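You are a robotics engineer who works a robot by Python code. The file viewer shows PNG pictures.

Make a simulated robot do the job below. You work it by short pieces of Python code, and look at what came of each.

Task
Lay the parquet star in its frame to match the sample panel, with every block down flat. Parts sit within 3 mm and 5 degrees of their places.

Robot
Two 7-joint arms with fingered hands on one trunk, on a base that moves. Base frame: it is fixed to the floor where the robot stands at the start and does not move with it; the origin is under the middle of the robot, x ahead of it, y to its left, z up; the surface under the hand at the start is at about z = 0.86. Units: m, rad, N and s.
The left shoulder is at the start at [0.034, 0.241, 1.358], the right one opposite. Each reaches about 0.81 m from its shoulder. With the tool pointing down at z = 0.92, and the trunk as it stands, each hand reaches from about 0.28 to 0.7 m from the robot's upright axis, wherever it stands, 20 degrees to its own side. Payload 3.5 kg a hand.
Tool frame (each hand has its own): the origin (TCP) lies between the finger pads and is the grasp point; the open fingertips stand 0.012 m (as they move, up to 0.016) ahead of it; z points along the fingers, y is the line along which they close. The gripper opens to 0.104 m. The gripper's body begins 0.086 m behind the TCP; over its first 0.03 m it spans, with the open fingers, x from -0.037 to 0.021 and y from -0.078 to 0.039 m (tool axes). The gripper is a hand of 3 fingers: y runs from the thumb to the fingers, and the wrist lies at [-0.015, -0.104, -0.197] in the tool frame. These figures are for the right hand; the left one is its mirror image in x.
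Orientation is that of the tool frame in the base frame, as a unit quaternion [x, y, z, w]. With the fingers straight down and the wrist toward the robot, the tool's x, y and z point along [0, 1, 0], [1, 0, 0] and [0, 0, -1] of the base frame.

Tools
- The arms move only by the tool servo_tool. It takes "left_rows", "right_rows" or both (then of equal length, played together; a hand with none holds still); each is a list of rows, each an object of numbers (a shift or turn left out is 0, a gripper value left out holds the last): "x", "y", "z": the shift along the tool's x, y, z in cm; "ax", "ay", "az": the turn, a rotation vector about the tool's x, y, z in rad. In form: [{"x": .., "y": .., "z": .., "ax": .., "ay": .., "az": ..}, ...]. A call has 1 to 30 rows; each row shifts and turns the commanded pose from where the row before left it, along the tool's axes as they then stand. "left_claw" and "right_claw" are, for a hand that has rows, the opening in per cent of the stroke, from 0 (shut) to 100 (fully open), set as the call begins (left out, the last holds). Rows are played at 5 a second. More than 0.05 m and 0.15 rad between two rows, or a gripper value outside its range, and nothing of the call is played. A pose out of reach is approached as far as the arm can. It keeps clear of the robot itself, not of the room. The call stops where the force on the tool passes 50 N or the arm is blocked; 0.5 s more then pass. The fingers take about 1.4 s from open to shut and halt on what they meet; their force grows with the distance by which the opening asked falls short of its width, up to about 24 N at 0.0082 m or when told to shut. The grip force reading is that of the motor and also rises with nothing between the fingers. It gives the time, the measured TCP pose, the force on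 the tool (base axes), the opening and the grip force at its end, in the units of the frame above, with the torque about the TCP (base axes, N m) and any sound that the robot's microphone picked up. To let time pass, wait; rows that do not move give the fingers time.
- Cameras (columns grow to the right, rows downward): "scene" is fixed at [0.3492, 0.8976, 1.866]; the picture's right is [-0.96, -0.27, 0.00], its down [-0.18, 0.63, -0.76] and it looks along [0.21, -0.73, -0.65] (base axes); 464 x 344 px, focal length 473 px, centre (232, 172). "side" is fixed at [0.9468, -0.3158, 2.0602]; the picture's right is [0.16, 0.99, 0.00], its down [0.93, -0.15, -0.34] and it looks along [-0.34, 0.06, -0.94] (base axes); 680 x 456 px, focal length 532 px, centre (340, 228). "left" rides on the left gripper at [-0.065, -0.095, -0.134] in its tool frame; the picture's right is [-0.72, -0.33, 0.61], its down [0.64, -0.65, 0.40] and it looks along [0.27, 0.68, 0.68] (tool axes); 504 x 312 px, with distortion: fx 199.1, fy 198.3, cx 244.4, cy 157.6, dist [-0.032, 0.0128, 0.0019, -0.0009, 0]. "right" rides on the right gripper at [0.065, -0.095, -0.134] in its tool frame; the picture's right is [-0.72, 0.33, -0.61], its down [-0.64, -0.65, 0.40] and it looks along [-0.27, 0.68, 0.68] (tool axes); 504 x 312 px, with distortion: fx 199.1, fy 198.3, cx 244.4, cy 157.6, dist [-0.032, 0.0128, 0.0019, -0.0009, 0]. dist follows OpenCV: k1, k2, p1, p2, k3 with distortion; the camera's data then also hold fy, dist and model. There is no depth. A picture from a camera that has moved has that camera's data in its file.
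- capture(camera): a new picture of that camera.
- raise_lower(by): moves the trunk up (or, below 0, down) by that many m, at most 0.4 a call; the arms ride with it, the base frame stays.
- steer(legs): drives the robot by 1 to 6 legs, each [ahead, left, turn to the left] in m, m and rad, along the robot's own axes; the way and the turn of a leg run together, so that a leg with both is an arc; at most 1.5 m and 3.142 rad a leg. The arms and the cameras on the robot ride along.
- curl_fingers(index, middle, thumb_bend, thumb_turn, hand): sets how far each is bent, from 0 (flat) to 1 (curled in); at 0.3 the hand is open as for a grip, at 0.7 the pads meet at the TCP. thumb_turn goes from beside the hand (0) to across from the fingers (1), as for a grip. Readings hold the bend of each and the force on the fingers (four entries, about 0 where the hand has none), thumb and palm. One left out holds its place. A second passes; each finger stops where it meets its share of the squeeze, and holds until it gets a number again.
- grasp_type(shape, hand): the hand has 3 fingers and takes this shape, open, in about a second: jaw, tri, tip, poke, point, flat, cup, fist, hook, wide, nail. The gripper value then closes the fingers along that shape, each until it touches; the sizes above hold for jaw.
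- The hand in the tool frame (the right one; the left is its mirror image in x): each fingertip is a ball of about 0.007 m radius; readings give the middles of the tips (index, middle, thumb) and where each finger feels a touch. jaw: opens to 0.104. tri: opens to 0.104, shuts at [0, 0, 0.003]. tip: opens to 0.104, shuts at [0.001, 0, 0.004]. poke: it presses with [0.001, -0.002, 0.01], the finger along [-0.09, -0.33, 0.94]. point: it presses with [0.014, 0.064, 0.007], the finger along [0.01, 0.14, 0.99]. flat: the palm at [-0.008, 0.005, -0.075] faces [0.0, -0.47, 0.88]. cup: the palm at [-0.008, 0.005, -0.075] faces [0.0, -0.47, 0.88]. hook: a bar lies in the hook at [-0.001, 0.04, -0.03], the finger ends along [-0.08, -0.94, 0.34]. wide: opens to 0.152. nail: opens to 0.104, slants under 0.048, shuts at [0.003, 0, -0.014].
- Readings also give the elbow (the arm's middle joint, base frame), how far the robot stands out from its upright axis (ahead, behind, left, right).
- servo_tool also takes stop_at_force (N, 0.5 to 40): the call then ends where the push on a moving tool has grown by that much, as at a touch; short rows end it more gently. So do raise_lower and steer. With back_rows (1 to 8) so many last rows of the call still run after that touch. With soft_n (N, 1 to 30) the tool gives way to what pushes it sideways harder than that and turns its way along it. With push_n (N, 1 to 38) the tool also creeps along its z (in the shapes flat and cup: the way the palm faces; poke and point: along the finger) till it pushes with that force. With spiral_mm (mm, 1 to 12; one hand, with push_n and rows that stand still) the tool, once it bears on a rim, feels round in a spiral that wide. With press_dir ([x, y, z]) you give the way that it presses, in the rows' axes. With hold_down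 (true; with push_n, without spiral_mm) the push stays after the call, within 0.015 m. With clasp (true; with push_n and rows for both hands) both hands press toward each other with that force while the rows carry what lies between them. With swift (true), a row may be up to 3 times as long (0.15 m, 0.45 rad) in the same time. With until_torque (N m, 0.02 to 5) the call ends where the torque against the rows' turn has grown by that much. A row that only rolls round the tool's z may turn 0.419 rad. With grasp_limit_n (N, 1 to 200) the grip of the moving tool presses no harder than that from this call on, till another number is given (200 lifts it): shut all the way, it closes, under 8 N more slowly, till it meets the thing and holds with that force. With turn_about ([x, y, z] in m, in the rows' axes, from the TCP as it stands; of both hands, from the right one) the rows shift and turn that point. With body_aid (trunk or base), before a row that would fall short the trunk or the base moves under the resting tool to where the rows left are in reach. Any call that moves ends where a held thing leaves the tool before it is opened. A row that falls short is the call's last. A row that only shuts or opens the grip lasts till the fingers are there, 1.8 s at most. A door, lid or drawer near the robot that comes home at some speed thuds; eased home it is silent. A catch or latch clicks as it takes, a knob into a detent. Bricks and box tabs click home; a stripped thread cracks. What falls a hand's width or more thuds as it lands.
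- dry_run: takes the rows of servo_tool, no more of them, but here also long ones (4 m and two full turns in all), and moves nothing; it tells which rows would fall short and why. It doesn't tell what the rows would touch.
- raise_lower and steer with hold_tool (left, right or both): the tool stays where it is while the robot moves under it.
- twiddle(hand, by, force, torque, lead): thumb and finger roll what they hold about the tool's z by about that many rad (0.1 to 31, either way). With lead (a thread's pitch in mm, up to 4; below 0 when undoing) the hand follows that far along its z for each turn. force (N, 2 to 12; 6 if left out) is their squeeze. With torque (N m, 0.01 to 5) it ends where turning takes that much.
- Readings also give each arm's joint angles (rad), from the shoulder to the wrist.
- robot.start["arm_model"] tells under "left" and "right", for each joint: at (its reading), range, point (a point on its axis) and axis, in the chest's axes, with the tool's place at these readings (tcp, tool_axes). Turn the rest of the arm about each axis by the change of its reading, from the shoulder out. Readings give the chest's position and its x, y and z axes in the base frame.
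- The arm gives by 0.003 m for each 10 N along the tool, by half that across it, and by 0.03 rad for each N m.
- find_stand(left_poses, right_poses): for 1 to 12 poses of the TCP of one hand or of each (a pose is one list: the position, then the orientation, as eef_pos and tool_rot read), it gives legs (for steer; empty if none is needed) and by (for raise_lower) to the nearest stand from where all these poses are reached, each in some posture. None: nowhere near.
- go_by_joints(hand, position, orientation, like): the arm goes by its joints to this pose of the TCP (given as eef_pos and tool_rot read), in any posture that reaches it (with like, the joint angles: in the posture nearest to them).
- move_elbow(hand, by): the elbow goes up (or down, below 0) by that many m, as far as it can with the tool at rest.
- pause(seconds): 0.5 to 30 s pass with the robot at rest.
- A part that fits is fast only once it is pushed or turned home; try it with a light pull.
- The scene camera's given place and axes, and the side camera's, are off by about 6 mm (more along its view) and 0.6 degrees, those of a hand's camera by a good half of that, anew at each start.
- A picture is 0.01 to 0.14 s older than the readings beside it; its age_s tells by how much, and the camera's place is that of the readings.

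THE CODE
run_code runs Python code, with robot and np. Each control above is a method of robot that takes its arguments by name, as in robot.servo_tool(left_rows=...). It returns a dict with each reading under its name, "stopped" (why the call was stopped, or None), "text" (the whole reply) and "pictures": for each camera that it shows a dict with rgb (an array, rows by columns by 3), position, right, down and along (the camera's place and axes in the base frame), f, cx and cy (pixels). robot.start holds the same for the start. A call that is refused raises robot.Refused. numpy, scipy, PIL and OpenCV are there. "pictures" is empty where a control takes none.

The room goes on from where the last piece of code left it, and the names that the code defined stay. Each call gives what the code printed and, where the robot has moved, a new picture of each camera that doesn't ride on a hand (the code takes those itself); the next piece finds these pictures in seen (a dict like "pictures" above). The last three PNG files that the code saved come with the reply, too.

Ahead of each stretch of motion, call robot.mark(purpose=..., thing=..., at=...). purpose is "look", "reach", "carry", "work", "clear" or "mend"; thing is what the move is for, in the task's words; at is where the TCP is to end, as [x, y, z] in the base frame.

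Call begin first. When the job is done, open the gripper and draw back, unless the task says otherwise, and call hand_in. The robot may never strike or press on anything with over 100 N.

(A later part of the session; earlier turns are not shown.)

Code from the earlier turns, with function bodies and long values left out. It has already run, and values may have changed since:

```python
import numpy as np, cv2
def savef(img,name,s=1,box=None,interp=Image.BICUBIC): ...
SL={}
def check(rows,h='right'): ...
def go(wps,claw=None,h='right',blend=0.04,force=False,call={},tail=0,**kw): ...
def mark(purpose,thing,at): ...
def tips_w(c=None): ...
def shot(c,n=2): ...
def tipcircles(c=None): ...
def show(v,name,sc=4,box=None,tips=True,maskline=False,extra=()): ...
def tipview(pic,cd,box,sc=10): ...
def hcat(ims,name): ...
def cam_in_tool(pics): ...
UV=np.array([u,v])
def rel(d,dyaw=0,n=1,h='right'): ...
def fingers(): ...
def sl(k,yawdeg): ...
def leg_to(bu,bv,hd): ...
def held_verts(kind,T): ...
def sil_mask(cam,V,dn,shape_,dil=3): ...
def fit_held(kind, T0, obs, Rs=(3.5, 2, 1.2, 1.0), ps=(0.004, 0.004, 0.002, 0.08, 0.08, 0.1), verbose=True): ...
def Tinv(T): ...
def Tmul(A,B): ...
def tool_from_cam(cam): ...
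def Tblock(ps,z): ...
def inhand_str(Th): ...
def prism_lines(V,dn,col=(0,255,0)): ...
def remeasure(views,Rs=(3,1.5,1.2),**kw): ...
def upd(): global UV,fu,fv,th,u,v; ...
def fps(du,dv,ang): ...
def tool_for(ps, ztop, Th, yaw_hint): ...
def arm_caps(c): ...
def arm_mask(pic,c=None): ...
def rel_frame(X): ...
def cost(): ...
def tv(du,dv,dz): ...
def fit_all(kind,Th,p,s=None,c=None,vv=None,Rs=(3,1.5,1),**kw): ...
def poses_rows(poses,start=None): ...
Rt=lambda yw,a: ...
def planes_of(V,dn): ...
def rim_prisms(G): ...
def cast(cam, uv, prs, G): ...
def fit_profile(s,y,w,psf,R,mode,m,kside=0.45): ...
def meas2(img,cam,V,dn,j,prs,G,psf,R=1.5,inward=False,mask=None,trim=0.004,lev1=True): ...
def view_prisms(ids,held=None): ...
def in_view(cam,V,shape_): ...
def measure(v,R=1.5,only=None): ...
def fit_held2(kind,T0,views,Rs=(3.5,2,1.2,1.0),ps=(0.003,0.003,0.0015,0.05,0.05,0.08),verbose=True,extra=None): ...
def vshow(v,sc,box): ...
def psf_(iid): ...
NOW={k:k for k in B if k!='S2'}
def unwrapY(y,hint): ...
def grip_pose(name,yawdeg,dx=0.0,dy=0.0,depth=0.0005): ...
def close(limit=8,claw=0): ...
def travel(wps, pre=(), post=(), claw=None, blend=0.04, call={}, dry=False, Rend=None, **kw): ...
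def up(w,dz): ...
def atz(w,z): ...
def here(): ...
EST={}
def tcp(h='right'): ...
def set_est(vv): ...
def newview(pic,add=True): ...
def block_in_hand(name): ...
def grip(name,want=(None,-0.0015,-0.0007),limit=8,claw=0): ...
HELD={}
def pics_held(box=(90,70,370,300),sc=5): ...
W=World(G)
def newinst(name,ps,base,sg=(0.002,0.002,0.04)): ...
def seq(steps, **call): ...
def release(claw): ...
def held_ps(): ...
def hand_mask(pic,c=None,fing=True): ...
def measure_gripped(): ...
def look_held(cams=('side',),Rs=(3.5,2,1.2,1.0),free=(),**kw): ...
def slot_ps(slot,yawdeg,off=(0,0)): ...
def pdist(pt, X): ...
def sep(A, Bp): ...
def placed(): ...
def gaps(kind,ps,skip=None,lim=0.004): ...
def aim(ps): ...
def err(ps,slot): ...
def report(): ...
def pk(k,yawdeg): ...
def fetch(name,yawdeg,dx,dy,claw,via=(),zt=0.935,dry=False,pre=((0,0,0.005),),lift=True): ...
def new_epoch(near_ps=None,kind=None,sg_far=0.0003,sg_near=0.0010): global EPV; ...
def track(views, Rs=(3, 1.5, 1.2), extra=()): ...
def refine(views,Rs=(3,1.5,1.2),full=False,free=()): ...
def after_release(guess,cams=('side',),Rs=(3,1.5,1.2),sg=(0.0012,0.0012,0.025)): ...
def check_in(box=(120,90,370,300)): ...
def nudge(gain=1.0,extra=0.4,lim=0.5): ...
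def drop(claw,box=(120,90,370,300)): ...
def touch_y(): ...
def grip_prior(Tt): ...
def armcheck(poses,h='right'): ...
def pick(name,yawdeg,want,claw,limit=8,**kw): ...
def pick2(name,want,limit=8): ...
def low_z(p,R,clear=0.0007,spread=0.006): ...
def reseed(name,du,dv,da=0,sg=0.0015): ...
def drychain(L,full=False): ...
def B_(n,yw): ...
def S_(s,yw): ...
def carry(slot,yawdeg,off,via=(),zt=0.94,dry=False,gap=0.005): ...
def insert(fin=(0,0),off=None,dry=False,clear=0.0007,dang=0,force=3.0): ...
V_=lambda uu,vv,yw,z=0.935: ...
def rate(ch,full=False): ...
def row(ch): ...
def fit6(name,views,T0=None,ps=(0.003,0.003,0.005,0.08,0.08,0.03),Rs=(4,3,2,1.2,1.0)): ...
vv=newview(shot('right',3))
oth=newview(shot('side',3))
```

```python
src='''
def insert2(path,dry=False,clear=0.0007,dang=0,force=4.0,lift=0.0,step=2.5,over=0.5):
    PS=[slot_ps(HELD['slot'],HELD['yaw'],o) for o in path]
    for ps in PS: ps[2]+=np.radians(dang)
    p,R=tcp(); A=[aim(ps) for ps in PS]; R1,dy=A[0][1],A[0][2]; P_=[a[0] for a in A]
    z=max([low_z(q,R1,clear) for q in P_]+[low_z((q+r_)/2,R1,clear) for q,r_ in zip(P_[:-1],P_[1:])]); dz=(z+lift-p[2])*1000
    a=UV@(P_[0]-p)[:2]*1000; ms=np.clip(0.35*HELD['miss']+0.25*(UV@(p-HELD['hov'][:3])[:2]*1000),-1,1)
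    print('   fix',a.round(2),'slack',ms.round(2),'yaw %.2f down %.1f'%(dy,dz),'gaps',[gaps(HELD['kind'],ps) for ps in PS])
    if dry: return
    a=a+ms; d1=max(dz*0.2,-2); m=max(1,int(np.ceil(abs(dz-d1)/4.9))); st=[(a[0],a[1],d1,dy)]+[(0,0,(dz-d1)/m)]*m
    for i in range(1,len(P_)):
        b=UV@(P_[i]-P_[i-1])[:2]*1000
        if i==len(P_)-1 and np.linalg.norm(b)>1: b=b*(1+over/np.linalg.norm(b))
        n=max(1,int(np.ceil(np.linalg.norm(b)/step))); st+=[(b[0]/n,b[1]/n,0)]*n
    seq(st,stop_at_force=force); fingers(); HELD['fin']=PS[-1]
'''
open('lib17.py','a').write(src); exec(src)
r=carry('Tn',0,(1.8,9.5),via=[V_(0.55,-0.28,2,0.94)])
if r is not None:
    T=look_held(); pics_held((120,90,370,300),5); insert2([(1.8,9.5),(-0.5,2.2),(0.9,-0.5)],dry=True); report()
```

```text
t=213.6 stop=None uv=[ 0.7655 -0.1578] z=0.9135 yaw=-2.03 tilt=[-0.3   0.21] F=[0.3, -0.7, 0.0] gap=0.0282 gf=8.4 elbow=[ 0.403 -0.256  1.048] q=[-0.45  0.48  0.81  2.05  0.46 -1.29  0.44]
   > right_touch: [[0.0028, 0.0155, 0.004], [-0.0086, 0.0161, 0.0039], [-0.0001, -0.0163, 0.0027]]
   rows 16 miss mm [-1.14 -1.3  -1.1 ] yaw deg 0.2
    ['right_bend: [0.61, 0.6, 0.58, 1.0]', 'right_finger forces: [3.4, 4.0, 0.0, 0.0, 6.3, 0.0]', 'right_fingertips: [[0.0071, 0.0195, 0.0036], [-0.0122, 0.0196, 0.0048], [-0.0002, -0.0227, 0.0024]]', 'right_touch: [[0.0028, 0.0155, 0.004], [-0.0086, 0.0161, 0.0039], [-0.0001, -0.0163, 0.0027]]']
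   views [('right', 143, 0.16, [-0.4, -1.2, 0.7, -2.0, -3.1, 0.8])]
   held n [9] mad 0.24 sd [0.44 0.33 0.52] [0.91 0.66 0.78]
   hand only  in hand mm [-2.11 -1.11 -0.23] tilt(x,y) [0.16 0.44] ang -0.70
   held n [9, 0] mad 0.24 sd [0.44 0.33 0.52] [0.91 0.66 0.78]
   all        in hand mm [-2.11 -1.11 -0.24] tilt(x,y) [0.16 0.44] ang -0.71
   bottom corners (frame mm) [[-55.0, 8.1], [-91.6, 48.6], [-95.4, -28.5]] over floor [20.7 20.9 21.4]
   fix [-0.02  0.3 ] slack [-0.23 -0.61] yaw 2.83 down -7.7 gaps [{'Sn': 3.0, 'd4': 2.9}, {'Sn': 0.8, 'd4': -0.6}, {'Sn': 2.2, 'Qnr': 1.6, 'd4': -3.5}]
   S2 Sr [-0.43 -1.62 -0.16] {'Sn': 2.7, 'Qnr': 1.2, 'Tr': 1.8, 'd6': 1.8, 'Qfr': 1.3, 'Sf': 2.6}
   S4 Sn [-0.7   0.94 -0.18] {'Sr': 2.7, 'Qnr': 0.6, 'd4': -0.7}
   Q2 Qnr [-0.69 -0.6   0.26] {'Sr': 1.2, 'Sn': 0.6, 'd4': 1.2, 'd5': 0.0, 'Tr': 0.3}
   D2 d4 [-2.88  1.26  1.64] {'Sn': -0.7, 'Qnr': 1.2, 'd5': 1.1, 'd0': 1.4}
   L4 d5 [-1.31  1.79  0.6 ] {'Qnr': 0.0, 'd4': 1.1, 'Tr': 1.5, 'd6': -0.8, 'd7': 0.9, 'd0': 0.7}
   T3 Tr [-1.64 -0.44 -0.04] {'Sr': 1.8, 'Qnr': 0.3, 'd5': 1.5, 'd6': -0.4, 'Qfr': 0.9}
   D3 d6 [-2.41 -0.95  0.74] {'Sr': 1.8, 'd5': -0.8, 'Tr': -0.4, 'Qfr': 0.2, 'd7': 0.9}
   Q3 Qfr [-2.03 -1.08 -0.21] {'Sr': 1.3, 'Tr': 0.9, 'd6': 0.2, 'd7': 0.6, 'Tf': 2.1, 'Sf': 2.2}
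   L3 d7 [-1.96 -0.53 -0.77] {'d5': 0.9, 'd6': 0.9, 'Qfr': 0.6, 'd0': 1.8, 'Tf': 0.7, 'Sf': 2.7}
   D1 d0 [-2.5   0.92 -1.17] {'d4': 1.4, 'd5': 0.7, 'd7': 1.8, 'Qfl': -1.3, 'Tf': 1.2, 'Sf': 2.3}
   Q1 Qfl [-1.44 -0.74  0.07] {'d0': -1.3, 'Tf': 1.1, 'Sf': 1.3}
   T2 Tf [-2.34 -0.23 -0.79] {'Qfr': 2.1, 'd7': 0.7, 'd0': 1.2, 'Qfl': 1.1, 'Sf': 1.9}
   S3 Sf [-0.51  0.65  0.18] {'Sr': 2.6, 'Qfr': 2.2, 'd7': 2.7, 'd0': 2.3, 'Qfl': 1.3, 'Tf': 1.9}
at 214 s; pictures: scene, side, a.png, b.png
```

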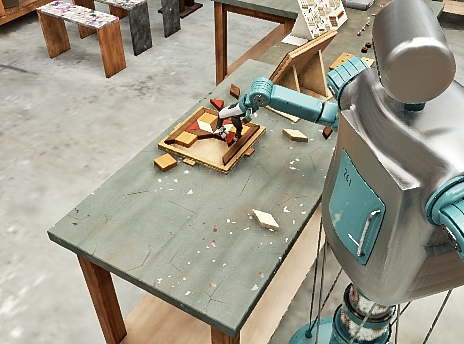

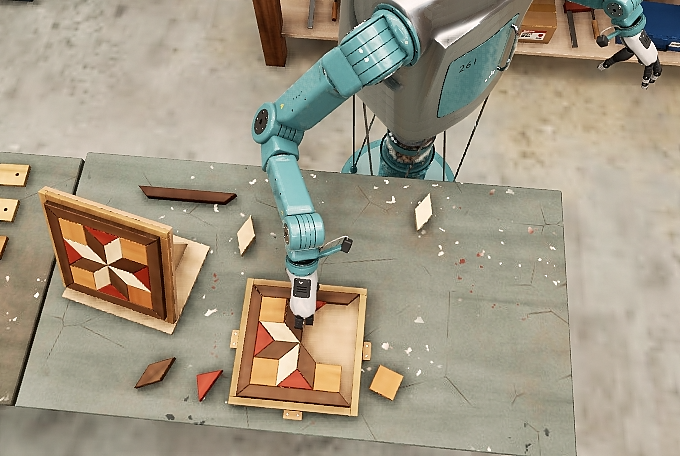

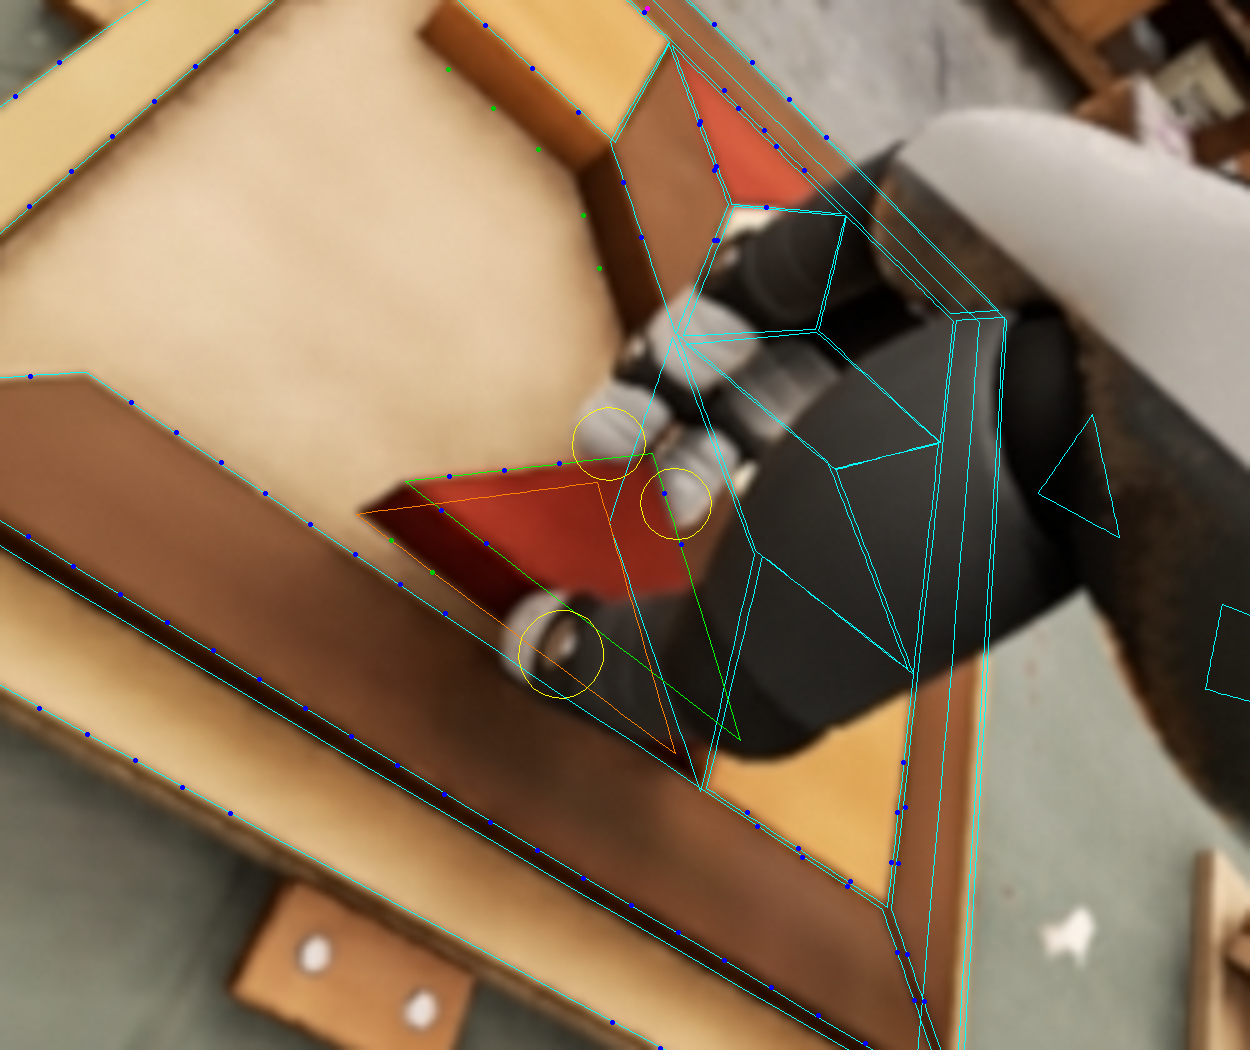

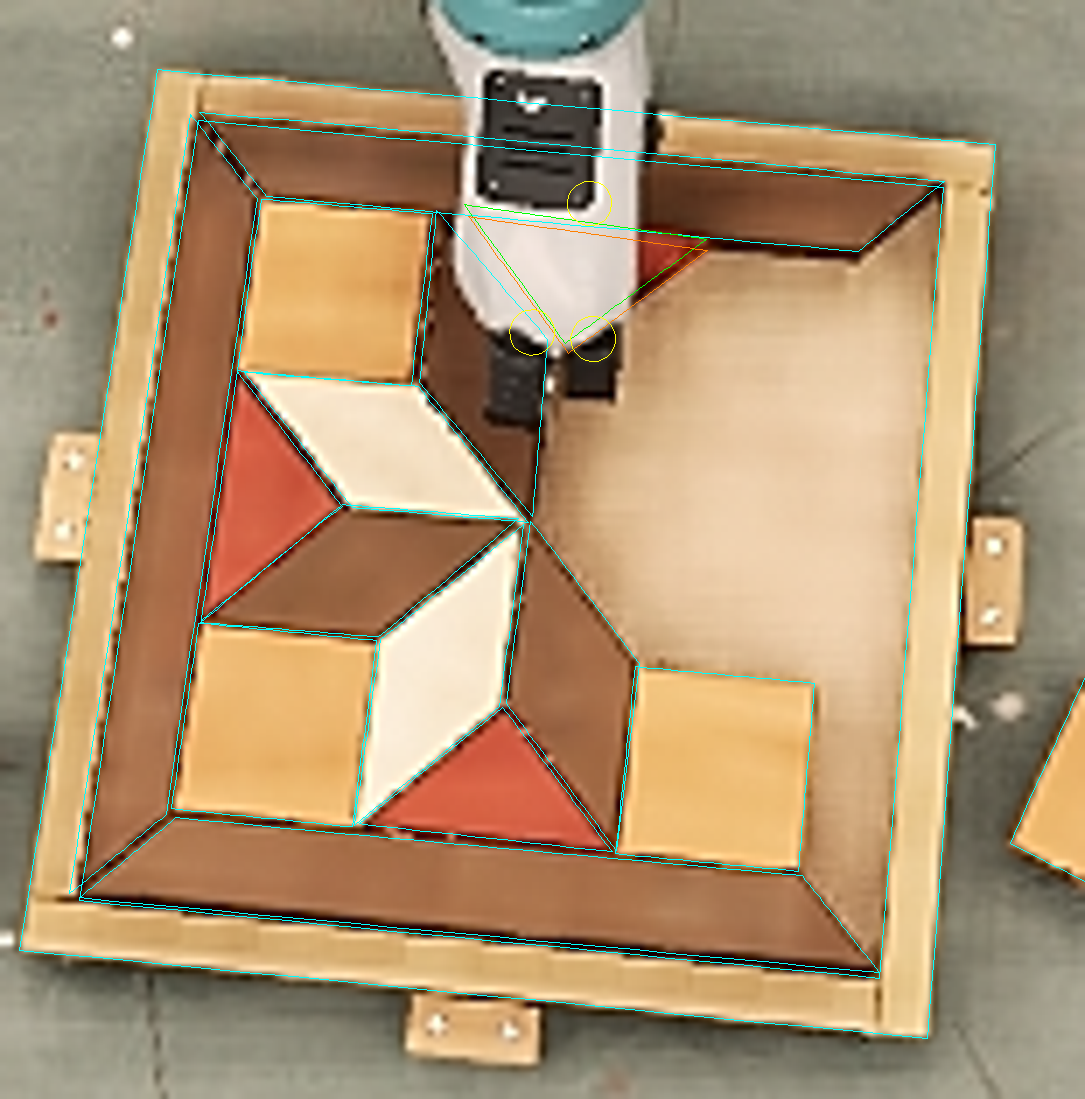

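```python
insert2([(2.0,9.5),(-0.3,2.4),(0.9,-0.5)],force=5.0); reseed('D2',-0.3,-0.2,0.5,0.002); reseed('L4',-0.3,0.5,0.3,0.0015); g0=check_in(); report()
```

```text
fix [0.18 0.3 ] slack [-0.23 -0.61] yaw 2.83 down -7.7 gaps [{'Sn': 3.2, 'd4': 2.8}, {'Sn': 1.0, 'd4': -0.6}, {'Sn': 2.2, 'Qnr': 1.6, 'd4': -3.5}]
t=215.5 stop=None uv=[ 0.7637 -0.1672] z=0.9042 yaw=0.26 tilt=[-0.3  0.2] F=[0.2, 0.8, 0.2] gap=0.0279 gf=7.0 elbow=[ 0.395 -0.265  1.052] q=[-0.49  0.48  0.83  2.01  0.51 -1.23  0.37]
   > right_touch: [[0.0029, 0.0156, 0.0043], [-0.0082, 0.0173, 0.0039], [-0.0002, -0.016, 0.0033]]
    ['right_bend: [0.61, 0.6, 0.58, 1.0]', 'right_finger forces: [4.6, 5.1, 0.1, 0.1, 7.3, 0.0]', 'right_fingertips: [[0.0063, 0.0197, 0.0041], [-0.0116, 0.0199, 0.0035], [-0.0005, -0.023, 0.0026]]', 'right_touch: [[0.0029, 0.0156, 0.0043], [-0.0082, 0.0173, 0.0039], [-0.0002, -0.016, 0.0033]]']
   views [('right', 142, 0.11, [0.3, -1.0, 0.5, 0.2, -3.7, -0.4])]
   held n [6] mad 0.33 sd [0.59 0.4  0.55] [0.98 1.02 1.11]
   hand only  in hand mm [-2.16 -0.86 -0.19] tilt(x,y) [0.12 0.54] ang 1.20
   held n [6, 0] mad 0.33 sd [0.59 0.4  0.55] [0.99 1.02 1.11]
   all        in hand mm [-2.15 -0.86 -0.19] tilt(x,y) [0.11 0.55] ang 1.21
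   bottom corners (frame mm) [[-56.4, 0.1], [-96.1, 37.6], [-93.9, -39.6]] over floor [12.3 12.7 13.1]
   now [ 0.32 -0.49  1.62] wanted [ 0.9 -0.5  0. ] {'Sn': 0.3, 'Qnr': 1.1, 'd4': -0.7}
   S2 Sr [-0.41 -1.8  -0.12] {'Sn': 2.4, 'Qnr': 1.5, 'd5': 2.9, 'Tr': 2.0, 'd6': 2.0, 'Qfr': 1.4, 'Sf': 2.8}
   S4 Sn [-0.39  0.95  0.05] {'Sr': 2.4, 'Qnr': 0.6, 'd4': 1.0}
   Q2 Qnr [-0.31 -0.68  0.05] {'Sr': 1.5, 'Sn': 0.6, 'd4': 0.6, 'd5': 0.6, 'Tr': -0.0}
   D2 d4 [-0.3 -0.2  0.5] {'Sn': 1.0, 'Qnr': 0.6, 'd5': -0.1, 'd6': -0.1, 'd7': 0.0, 'd0': 2.4}
   L4 d5 [-0.3  0.5  0.3] {'Sr': 2.9, 'Qnr': 0.6, 'd4': -0.1, 'Tr': 0.1, 'd6': -2.0, 'd7': -0.2, 'd0': 2.3}
   T3 Tr [-1.64 -0.44 -0.04] {'Sr': 2.0, 'Qnr': -0.0, 'd5': 0.1, 'd6': -0.4, 'Qfr': 0.9}
   D3 d6 [-2.41 -0.95  0.74] {'Sr': 2.0, 'd4': -0.1, 'd5': -2.0, 'Tr': -0.4, 'Qfr': 0.2, 'd7': 1.0}
   Q3 Qfr [-2.03 -1.08 -0.21] {'Sr': 1.4, 'Tr': 0.9, 'd6': 0.2, 'd7': 0.8, 'Tf': 2.1, 'Sf': 2.3}
   L3 d7 [-1.89 -0.35 -0.77] {'d4': 0.0, 'd5': -0.2, 'd6': 1.0, 'Qfr': 0.8, 'd0': 1.7, 'Tf': 0.6, 'Sf': 2.7}
   D1 d0 [-2.54  1.01 -1.41] {'d4': 2.4, 'd5': 2.3, 'd7': 1.7, 'Qfl': -1.3, 'Tf': 1.2, 'Sf': 2.5}
   Q1 Qfl [-2.03 -0.62  0.07] {'d0': -1.3, 'Tf': 1.2, 'Sf': 2.1}
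   T2 Tf [-2.16 -0.2  -0.8 ] {'Qfr': 2.1, 'd7': 0.6, 'd0': 1.2, 'Qfl': 1.2, 'Sf': 1.9}
   S3 Sf [-0.32  0.65  0.15] {'Sr': 2.8, 'Qfr': 2.3, 'd7': 2.7, 'd0': 2.5, 'Qfl': 2.1, 'Tf': 1.9}
at 215 s; pictures: scene, side, a.png, b.png
```

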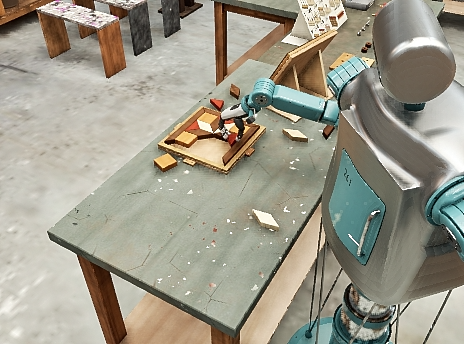

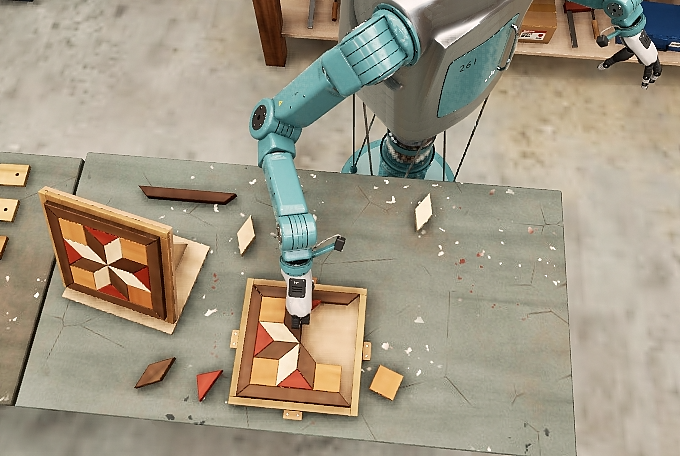

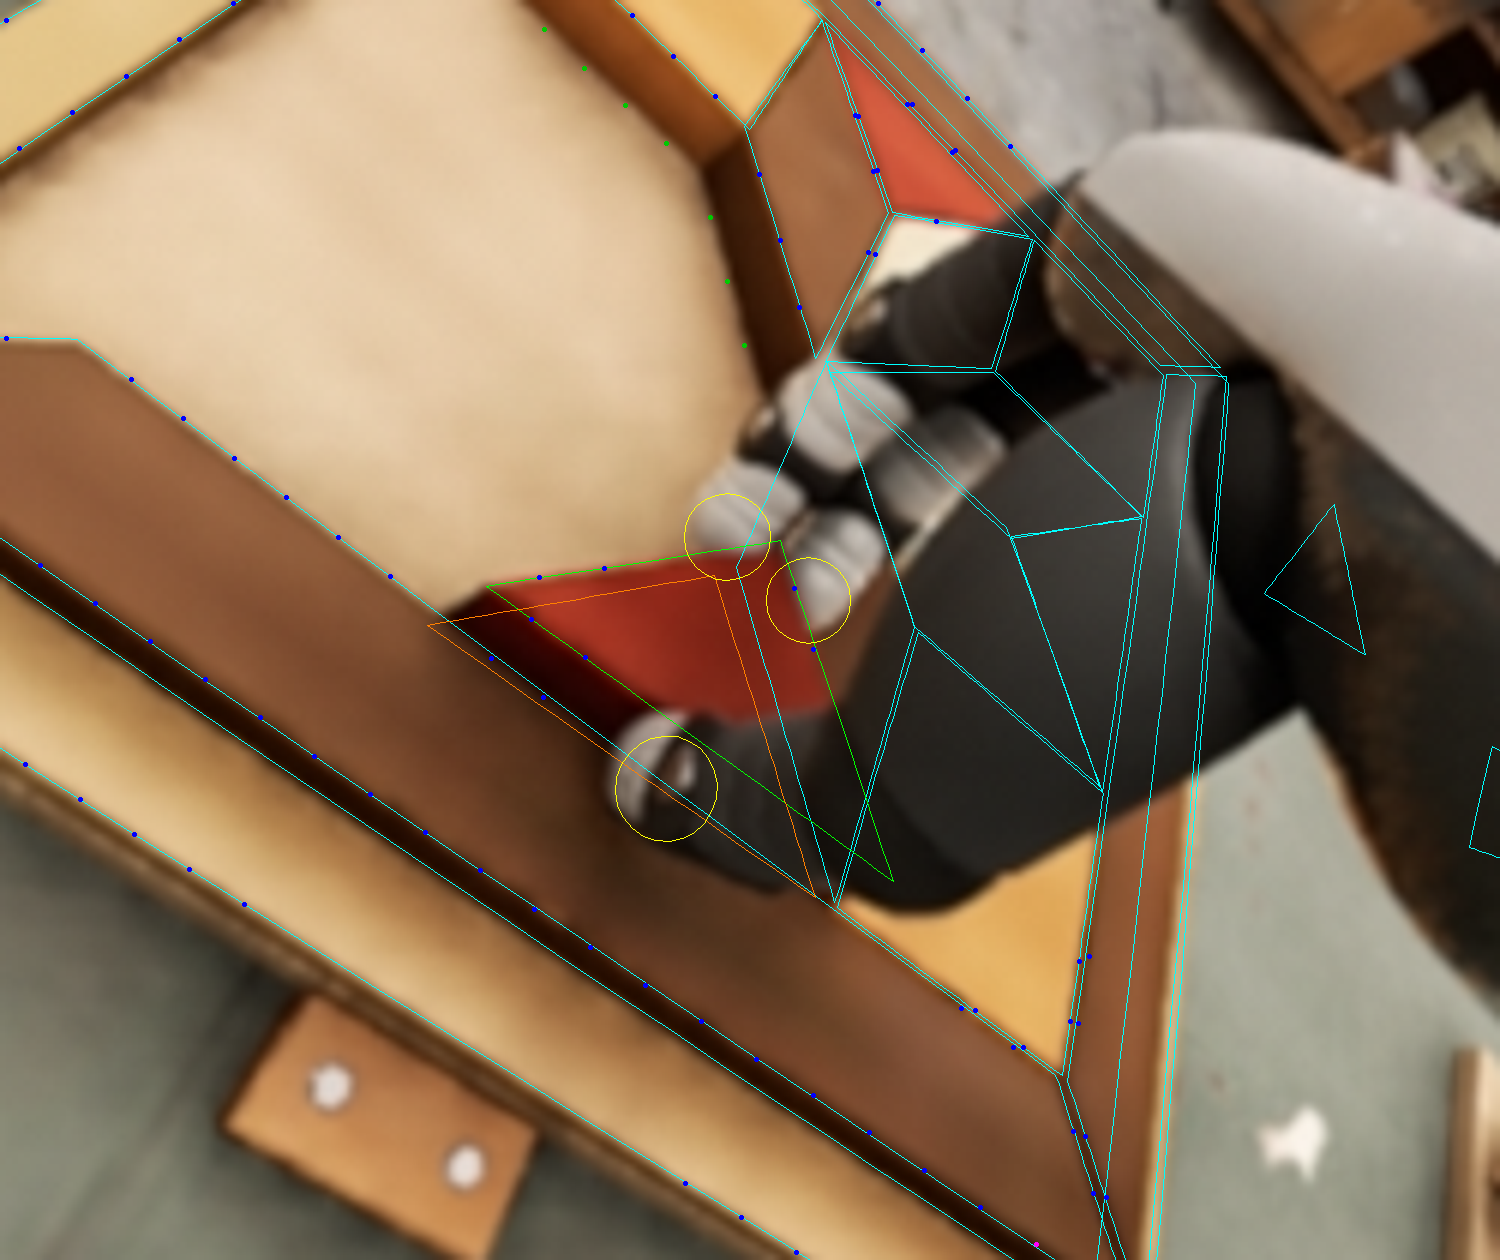

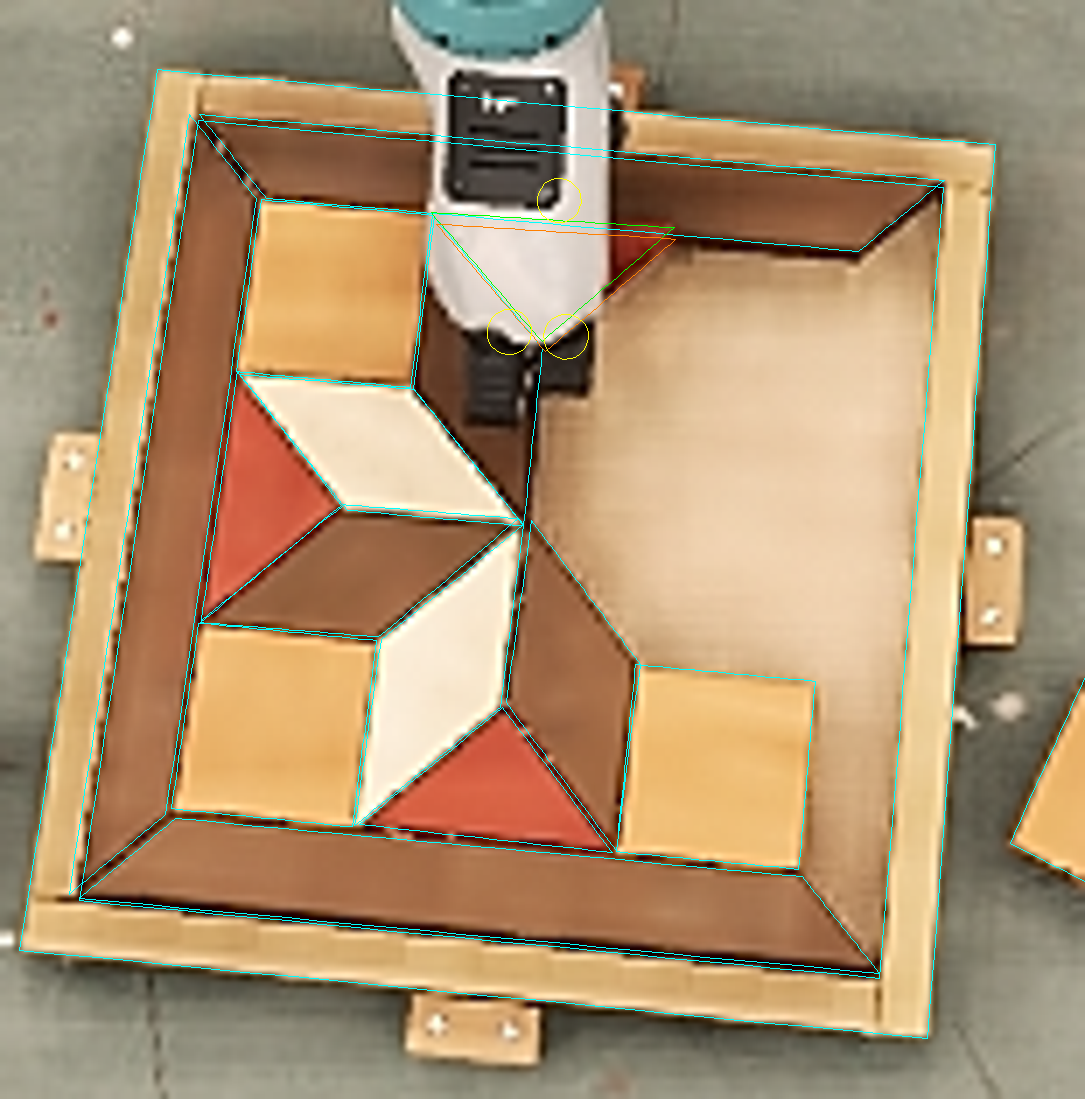

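```python
sv=newview(shot('side',6)); sv['held']=HELD['views'][0]['held']; track([sv],Rs=(2,1.5,1.2)); report(); vshow(sv,9,(240,285,340,395)).save('a.png')
savef(sv['pic']['img'],'b.png',9,(240,285,340,395))
```

```text
views [('side', 180, 0.13, '')]
   S2 Sr [-0.42 -1.64 -0.11] {'Sn': 2.4, 'Qnr': 1.3, 'd5': 2.6, 'Tr': 1.8, 'd6': 2.0, 'Qfr': 1.4, 'Sf': 2.6}
   S4 Sn [-0.48  0.92 -0.01] {'Sr': 2.4, 'Qnr': 0.3, 'd4': 0.5}
   Q2 Qnr [-0.56 -0.6   0.39] {'Sr': 1.3, 'Sn': 0.3, 'd4': 1.9, 'd5': 0.9, 'Tr': 0.1}
   D2 d4 [-0.95  0.98  0.57] {'Sn': 0.5, 'Qnr': 1.9, 'd5': 1.3, 'd6': 1.2, 'd7': 1.3, 'd0': 1.1}
   L4 d5 [-0.33  0.34  0.31] {'Sr': 2.6, 'Qnr': 0.9, 'd4': 1.3, 'Tr': 0.1, 'd6': -2.0, 'd7': -0.1, 'd0': 2.4}
   T3 Tr [-1.62 -0.51 -0.04] {'Sr': 1.8, 'Qnr': 0.1, 'd5': 0.1, 'd6': -0.2, 'Qfr': 1.0}
   D3 d6 [-2.39 -0.83  0.82] {'Sr': 2.0, 'd4': 1.2, 'd5': -2.0, 'Tr': -0.2, 'Qfr': 0.3, 'd7': 0.9}
   Q3 Qfr [-1.88 -0.87 -0.25] {'Sr': 1.4, 'Tr': 1.0, 'd6': 0.3, 'd7': 0.5, 'Tf': 2.1, 'Sf': 2.1}
   L3 d7 [-1.84 -0.42 -0.74] {'d4': 1.3, 'd5': -0.1, 'd6': 0.9, 'Qfr': 0.5, 'd0': 1.7, 'Tf': 0.7, 'Sf': 2.7}
   D1 d0 [-2.6   0.95 -1.47] {'d4': 1.1, 'd5': 2.4, 'd7': 1.7, 'Qfl': -1.1, 'Tf': 1.0, 'Sf': 2.5}
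   Q1 Qfl [-1.9  -0.54  0.06] {'d0': -1.1, 'Tf': 1.1, 'Sf': 2.0}
   T2 Tf [-2.18 -0.04 -0.78] {'Qfr': 2.1, 'd7': 0.7, 'd0': 1.0, 'Qfl': 1.1, 'Sf': 1.9}
   S3 Sf [-0.33  0.61  0.12] {'Sr': 2.6, 'Qfr': 2.1, 'd7': 2.7, 'd0': 2.5, 'Qfl': 2.0, 'Tf': 1.9}
at 215 s; pictures: a.png, b.png
```

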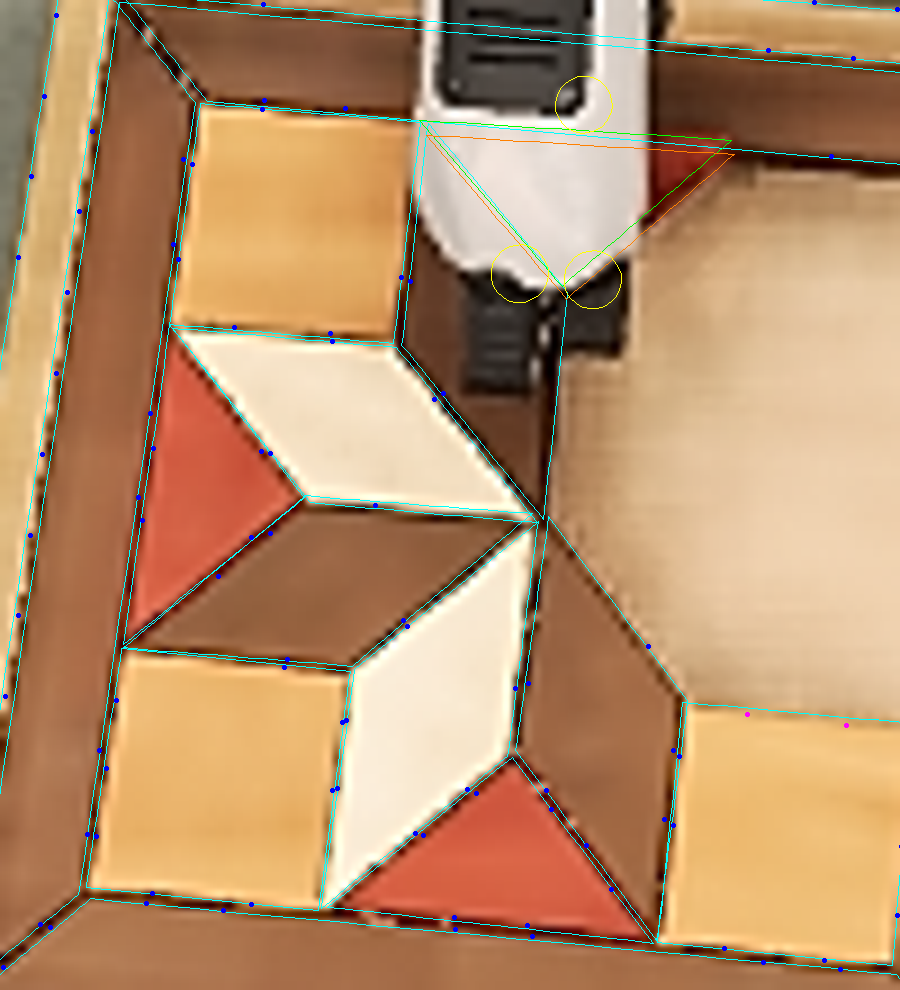

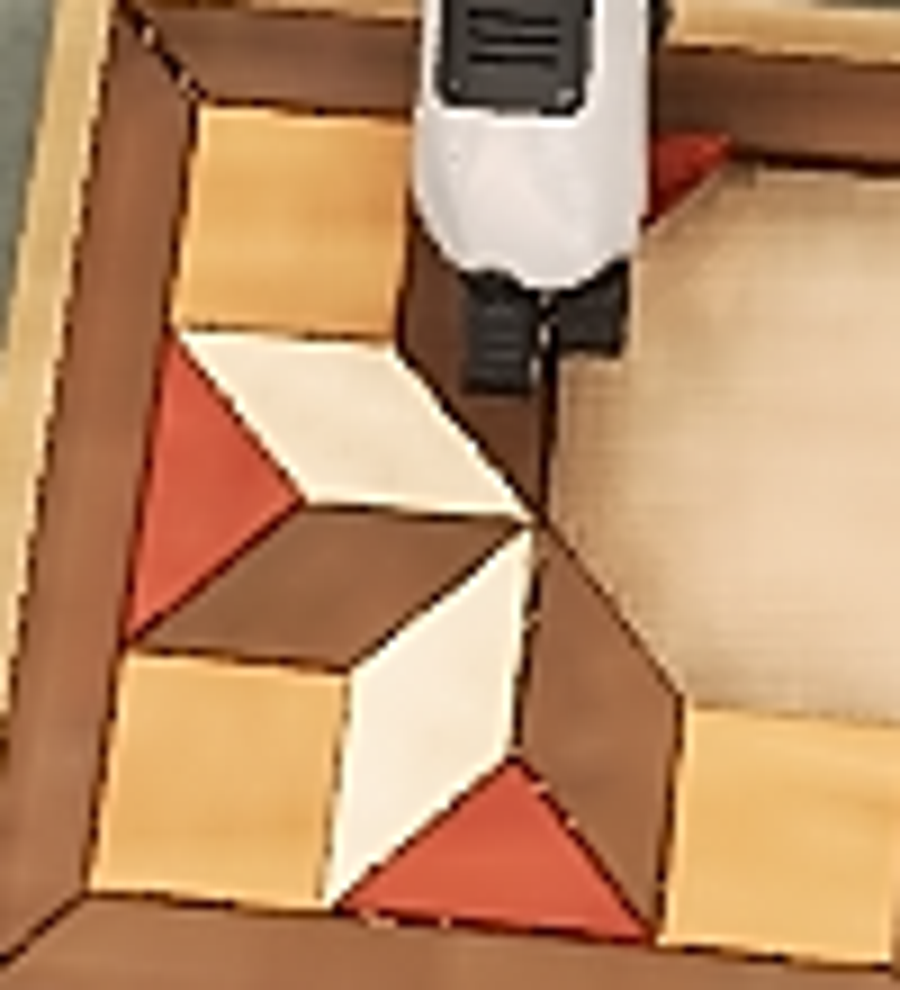

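```python
import inspect
import re
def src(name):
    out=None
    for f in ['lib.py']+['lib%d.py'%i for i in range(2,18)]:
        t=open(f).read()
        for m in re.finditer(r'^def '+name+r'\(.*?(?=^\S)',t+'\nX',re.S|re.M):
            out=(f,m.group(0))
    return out
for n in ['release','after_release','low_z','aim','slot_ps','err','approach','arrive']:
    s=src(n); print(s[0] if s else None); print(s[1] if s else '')
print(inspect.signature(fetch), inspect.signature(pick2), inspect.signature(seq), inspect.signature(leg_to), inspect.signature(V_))
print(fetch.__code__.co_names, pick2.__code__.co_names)
report()
print(SL)
```

```text
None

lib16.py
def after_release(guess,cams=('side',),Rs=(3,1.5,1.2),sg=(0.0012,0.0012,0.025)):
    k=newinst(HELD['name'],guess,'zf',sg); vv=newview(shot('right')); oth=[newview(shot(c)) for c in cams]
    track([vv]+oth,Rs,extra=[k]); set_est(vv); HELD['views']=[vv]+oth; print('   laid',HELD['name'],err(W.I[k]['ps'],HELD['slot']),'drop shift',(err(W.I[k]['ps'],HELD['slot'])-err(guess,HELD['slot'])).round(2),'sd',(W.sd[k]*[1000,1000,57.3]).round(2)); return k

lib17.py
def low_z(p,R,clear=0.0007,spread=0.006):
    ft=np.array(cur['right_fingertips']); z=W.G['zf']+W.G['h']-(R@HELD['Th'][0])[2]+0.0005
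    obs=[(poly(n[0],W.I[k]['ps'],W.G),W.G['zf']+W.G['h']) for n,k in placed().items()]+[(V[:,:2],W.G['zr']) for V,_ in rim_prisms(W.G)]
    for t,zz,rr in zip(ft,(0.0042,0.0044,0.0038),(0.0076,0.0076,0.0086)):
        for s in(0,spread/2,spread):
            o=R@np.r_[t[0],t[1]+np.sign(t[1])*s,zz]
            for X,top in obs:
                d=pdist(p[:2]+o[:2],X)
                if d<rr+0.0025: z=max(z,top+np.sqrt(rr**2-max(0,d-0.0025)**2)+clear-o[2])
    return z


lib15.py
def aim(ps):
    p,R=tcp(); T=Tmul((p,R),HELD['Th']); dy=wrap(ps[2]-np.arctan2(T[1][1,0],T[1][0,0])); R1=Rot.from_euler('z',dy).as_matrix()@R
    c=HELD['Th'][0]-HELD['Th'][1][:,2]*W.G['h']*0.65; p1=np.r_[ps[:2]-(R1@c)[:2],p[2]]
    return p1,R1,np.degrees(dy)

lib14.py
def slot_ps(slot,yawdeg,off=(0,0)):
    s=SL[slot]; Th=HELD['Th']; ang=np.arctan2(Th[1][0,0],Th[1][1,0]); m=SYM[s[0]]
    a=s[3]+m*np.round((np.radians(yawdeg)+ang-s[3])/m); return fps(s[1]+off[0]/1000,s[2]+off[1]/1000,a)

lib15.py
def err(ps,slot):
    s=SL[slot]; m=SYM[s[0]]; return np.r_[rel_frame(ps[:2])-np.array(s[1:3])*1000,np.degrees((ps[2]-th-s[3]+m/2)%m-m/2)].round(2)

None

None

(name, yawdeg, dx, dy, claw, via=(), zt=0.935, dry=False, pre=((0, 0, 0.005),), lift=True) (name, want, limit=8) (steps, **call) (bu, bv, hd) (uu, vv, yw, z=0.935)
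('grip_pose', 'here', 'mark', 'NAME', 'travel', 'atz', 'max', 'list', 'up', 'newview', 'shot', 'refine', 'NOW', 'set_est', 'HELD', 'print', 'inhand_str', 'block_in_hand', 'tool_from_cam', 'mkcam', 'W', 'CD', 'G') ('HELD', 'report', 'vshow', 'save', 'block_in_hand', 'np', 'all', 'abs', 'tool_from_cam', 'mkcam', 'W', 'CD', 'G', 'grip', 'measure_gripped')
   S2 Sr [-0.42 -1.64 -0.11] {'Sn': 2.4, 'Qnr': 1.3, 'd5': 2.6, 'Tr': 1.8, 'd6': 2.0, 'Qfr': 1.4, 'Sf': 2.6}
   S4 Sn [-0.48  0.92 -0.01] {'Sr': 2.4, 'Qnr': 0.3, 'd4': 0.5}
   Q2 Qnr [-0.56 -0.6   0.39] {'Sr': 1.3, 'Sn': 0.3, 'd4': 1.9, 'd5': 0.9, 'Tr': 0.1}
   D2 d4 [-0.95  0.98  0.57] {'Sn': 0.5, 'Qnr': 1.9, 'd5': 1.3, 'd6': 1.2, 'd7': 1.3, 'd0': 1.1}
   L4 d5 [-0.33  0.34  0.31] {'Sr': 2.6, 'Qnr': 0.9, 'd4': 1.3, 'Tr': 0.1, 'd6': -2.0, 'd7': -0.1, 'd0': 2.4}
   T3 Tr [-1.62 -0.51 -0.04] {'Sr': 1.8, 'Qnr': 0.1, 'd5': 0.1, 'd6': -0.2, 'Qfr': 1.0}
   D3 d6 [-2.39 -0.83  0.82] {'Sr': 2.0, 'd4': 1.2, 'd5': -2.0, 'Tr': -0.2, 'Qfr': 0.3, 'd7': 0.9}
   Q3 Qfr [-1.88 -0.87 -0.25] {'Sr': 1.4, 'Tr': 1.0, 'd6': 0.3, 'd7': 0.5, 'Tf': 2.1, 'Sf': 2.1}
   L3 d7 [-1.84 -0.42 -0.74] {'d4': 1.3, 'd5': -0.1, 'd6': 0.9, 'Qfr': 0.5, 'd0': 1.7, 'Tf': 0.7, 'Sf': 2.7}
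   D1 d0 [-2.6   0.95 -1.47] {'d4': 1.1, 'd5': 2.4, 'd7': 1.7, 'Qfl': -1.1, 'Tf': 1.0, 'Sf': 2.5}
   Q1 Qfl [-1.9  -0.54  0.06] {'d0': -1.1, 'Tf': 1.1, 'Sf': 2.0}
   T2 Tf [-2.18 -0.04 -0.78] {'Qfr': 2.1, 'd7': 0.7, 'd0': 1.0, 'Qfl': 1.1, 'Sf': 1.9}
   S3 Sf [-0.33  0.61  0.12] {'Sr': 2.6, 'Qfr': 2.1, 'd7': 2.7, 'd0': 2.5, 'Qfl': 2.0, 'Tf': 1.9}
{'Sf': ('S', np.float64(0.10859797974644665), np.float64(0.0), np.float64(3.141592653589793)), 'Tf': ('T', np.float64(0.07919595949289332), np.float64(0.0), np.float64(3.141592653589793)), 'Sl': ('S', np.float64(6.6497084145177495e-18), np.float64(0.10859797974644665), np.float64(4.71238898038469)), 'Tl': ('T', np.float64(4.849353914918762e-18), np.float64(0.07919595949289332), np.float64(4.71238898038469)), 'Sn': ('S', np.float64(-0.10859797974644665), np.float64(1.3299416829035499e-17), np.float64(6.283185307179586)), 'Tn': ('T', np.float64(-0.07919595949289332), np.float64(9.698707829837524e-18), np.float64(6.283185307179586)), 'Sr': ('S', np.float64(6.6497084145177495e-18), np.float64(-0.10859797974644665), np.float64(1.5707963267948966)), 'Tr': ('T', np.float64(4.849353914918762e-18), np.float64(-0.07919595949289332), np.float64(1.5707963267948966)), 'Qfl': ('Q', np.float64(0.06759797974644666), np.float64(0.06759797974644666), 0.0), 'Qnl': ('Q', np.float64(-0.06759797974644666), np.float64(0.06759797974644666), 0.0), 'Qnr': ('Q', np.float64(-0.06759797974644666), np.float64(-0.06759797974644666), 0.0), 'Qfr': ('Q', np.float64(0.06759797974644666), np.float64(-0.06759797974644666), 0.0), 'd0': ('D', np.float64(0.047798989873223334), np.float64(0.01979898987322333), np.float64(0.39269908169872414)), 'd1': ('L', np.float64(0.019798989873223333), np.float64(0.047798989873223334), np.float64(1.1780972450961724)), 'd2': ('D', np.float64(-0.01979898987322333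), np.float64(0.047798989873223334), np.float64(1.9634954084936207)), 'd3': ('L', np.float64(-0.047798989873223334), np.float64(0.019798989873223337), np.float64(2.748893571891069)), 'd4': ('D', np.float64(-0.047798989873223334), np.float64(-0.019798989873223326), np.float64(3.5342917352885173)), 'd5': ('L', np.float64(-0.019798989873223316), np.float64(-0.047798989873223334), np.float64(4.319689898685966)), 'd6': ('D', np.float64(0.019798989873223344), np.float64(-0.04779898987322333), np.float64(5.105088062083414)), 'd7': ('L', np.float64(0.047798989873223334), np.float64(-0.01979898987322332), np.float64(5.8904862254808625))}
at 215 s; pictures: none, as the robot has not moved
```

```python
k=drop(45)
```

```text
t=216.8 stop=None uv=[ 0.764  -0.1675] z=0.9044 yaw=0.26 tilt=[-0.39  0.13] F=[0.6, 0.6, -0.3] gap=0.0457 gf=0.1 elbow=[ 0.395 -0.265  1.052] q=[-0.49  0.48  0.83  2.01  0.51 -1.23  0.37]
    ['right_bend: [0.52, 0.52, 0.52, 1.0]', 'right_finger forces: [0.1, 0.0, 0.1, 0.1, 0.1, 0.1]', 'right_fingertips: [[0.0059, 0.03, 0.0047], [-0.0106, 0.0312, 0.004], [0.0, -0.0324, 0.003]]']
   views [('right', 149, 0.11, [0.6, -0.7, 0.8, 1.0, -3.4, 0.1]), ('side', 179, 0.13, '')]
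   laid T1 [1.57 0.81 0.02] drop shift [ 1.25  1.3  -1.6 ] sd [0.2  0.25 0.52]
   S2 Sr [-0.44 -1.64 -0.06] {'Sn': 2.4, 'Qnr': 1.2, 'd5': 2.6, 'Tr': 1.8, 'd6': 2.1, 'Qfr': 1.4, 'Sf': 2.5}
   S4 Sn [-0.44  0.91  0.02] {'Sr': 2.4, 'Qnr': 0.3, 'd4': 0.5, 'Tn': 2.7}
   Q2 Qnr [-0.48 -0.68  0.42] {'Sr': 1.2, 'Sn': 0.3, 'd4': 1.9, 'd5': 0.8, 'Tr': -0.0}
   D2 d4 [-0.95  0.97  0.57] {'Sn': 0.5, 'Qnr': 1.9, 'd5': 1.3, 'd6': 1.1, 'd7': 1.4, 'd0': 1.1, 'Tn': -1.3}
   L4 d5 [-0.36  0.27  0.34] {'Sr': 2.6, 'Qnr': 0.8, 'd4': 1.3, 'Tr': 0.0, 'd6': -2.0, 'd7': 0.0, 'd0': 2.5}
   T3 Tr [-1.62 -0.54 -0.04] {'Sr': 1.8, 'Qnr': -0.0, 'd5': 0.0, 'd6': -0.1, 'Qfr': 1.0}
   D3 d6 [-2.35 -0.73  0.92] {'Sr': 2.1, 'd4': 1.1, 'd5': -2.0, 'Tr': -0.1, 'Qfr': 0.2, 'd7': 0.8}
   Q3 Qfr [-1.8  -0.79 -0.27] {'Sr': 1.4, 'Tr': 1.0, 'd6': 0.2, 'd7': 0.5, 'Tf': 2.2, 'Sf': 2.1}
   L3 d7 [-1.78 -0.41 -0.74] {'d4': 1.4, 'd5': 0.0, 'd6': 0.8, 'Qfr': 0.5, 'd0': 1.6, 'Tf': 0.9, 'Sf': 2.6}
   D1 d0 [-2.66  0.84 -1.56] {'d4': 1.1, 'd5': 2.5, 'd7': 1.6, 'Qfl': -1.0, 'Tf': 0.8, 'Sf': 2.6}
   Q1 Qfl [-1.93 -0.51  0.06] {'d0': -1.0, 'Tf': 1.0, 'Sf': 2.1}
   T2 Tf [-2.05  0.12 -0.79] {'Qfr': 2.2, 'd7': 0.9, 'd0': 0.8, 'Qfl': 1.0, 'Sf': 1.9}
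   S3 Sf [-0.28  0.58  0.08] {'Sr': 2.5, 'Qfr': 2.1, 'd7': 2.6, 'd0': 2.6, 'Qfl': 2.1, 'Tf': 1.9}
   T1 Tn [1.57 0.81 0.02] {'Sn': 2.7, 'd4': -1.3}
at 217 s; pictures: scene, side, a.png, b.png
```

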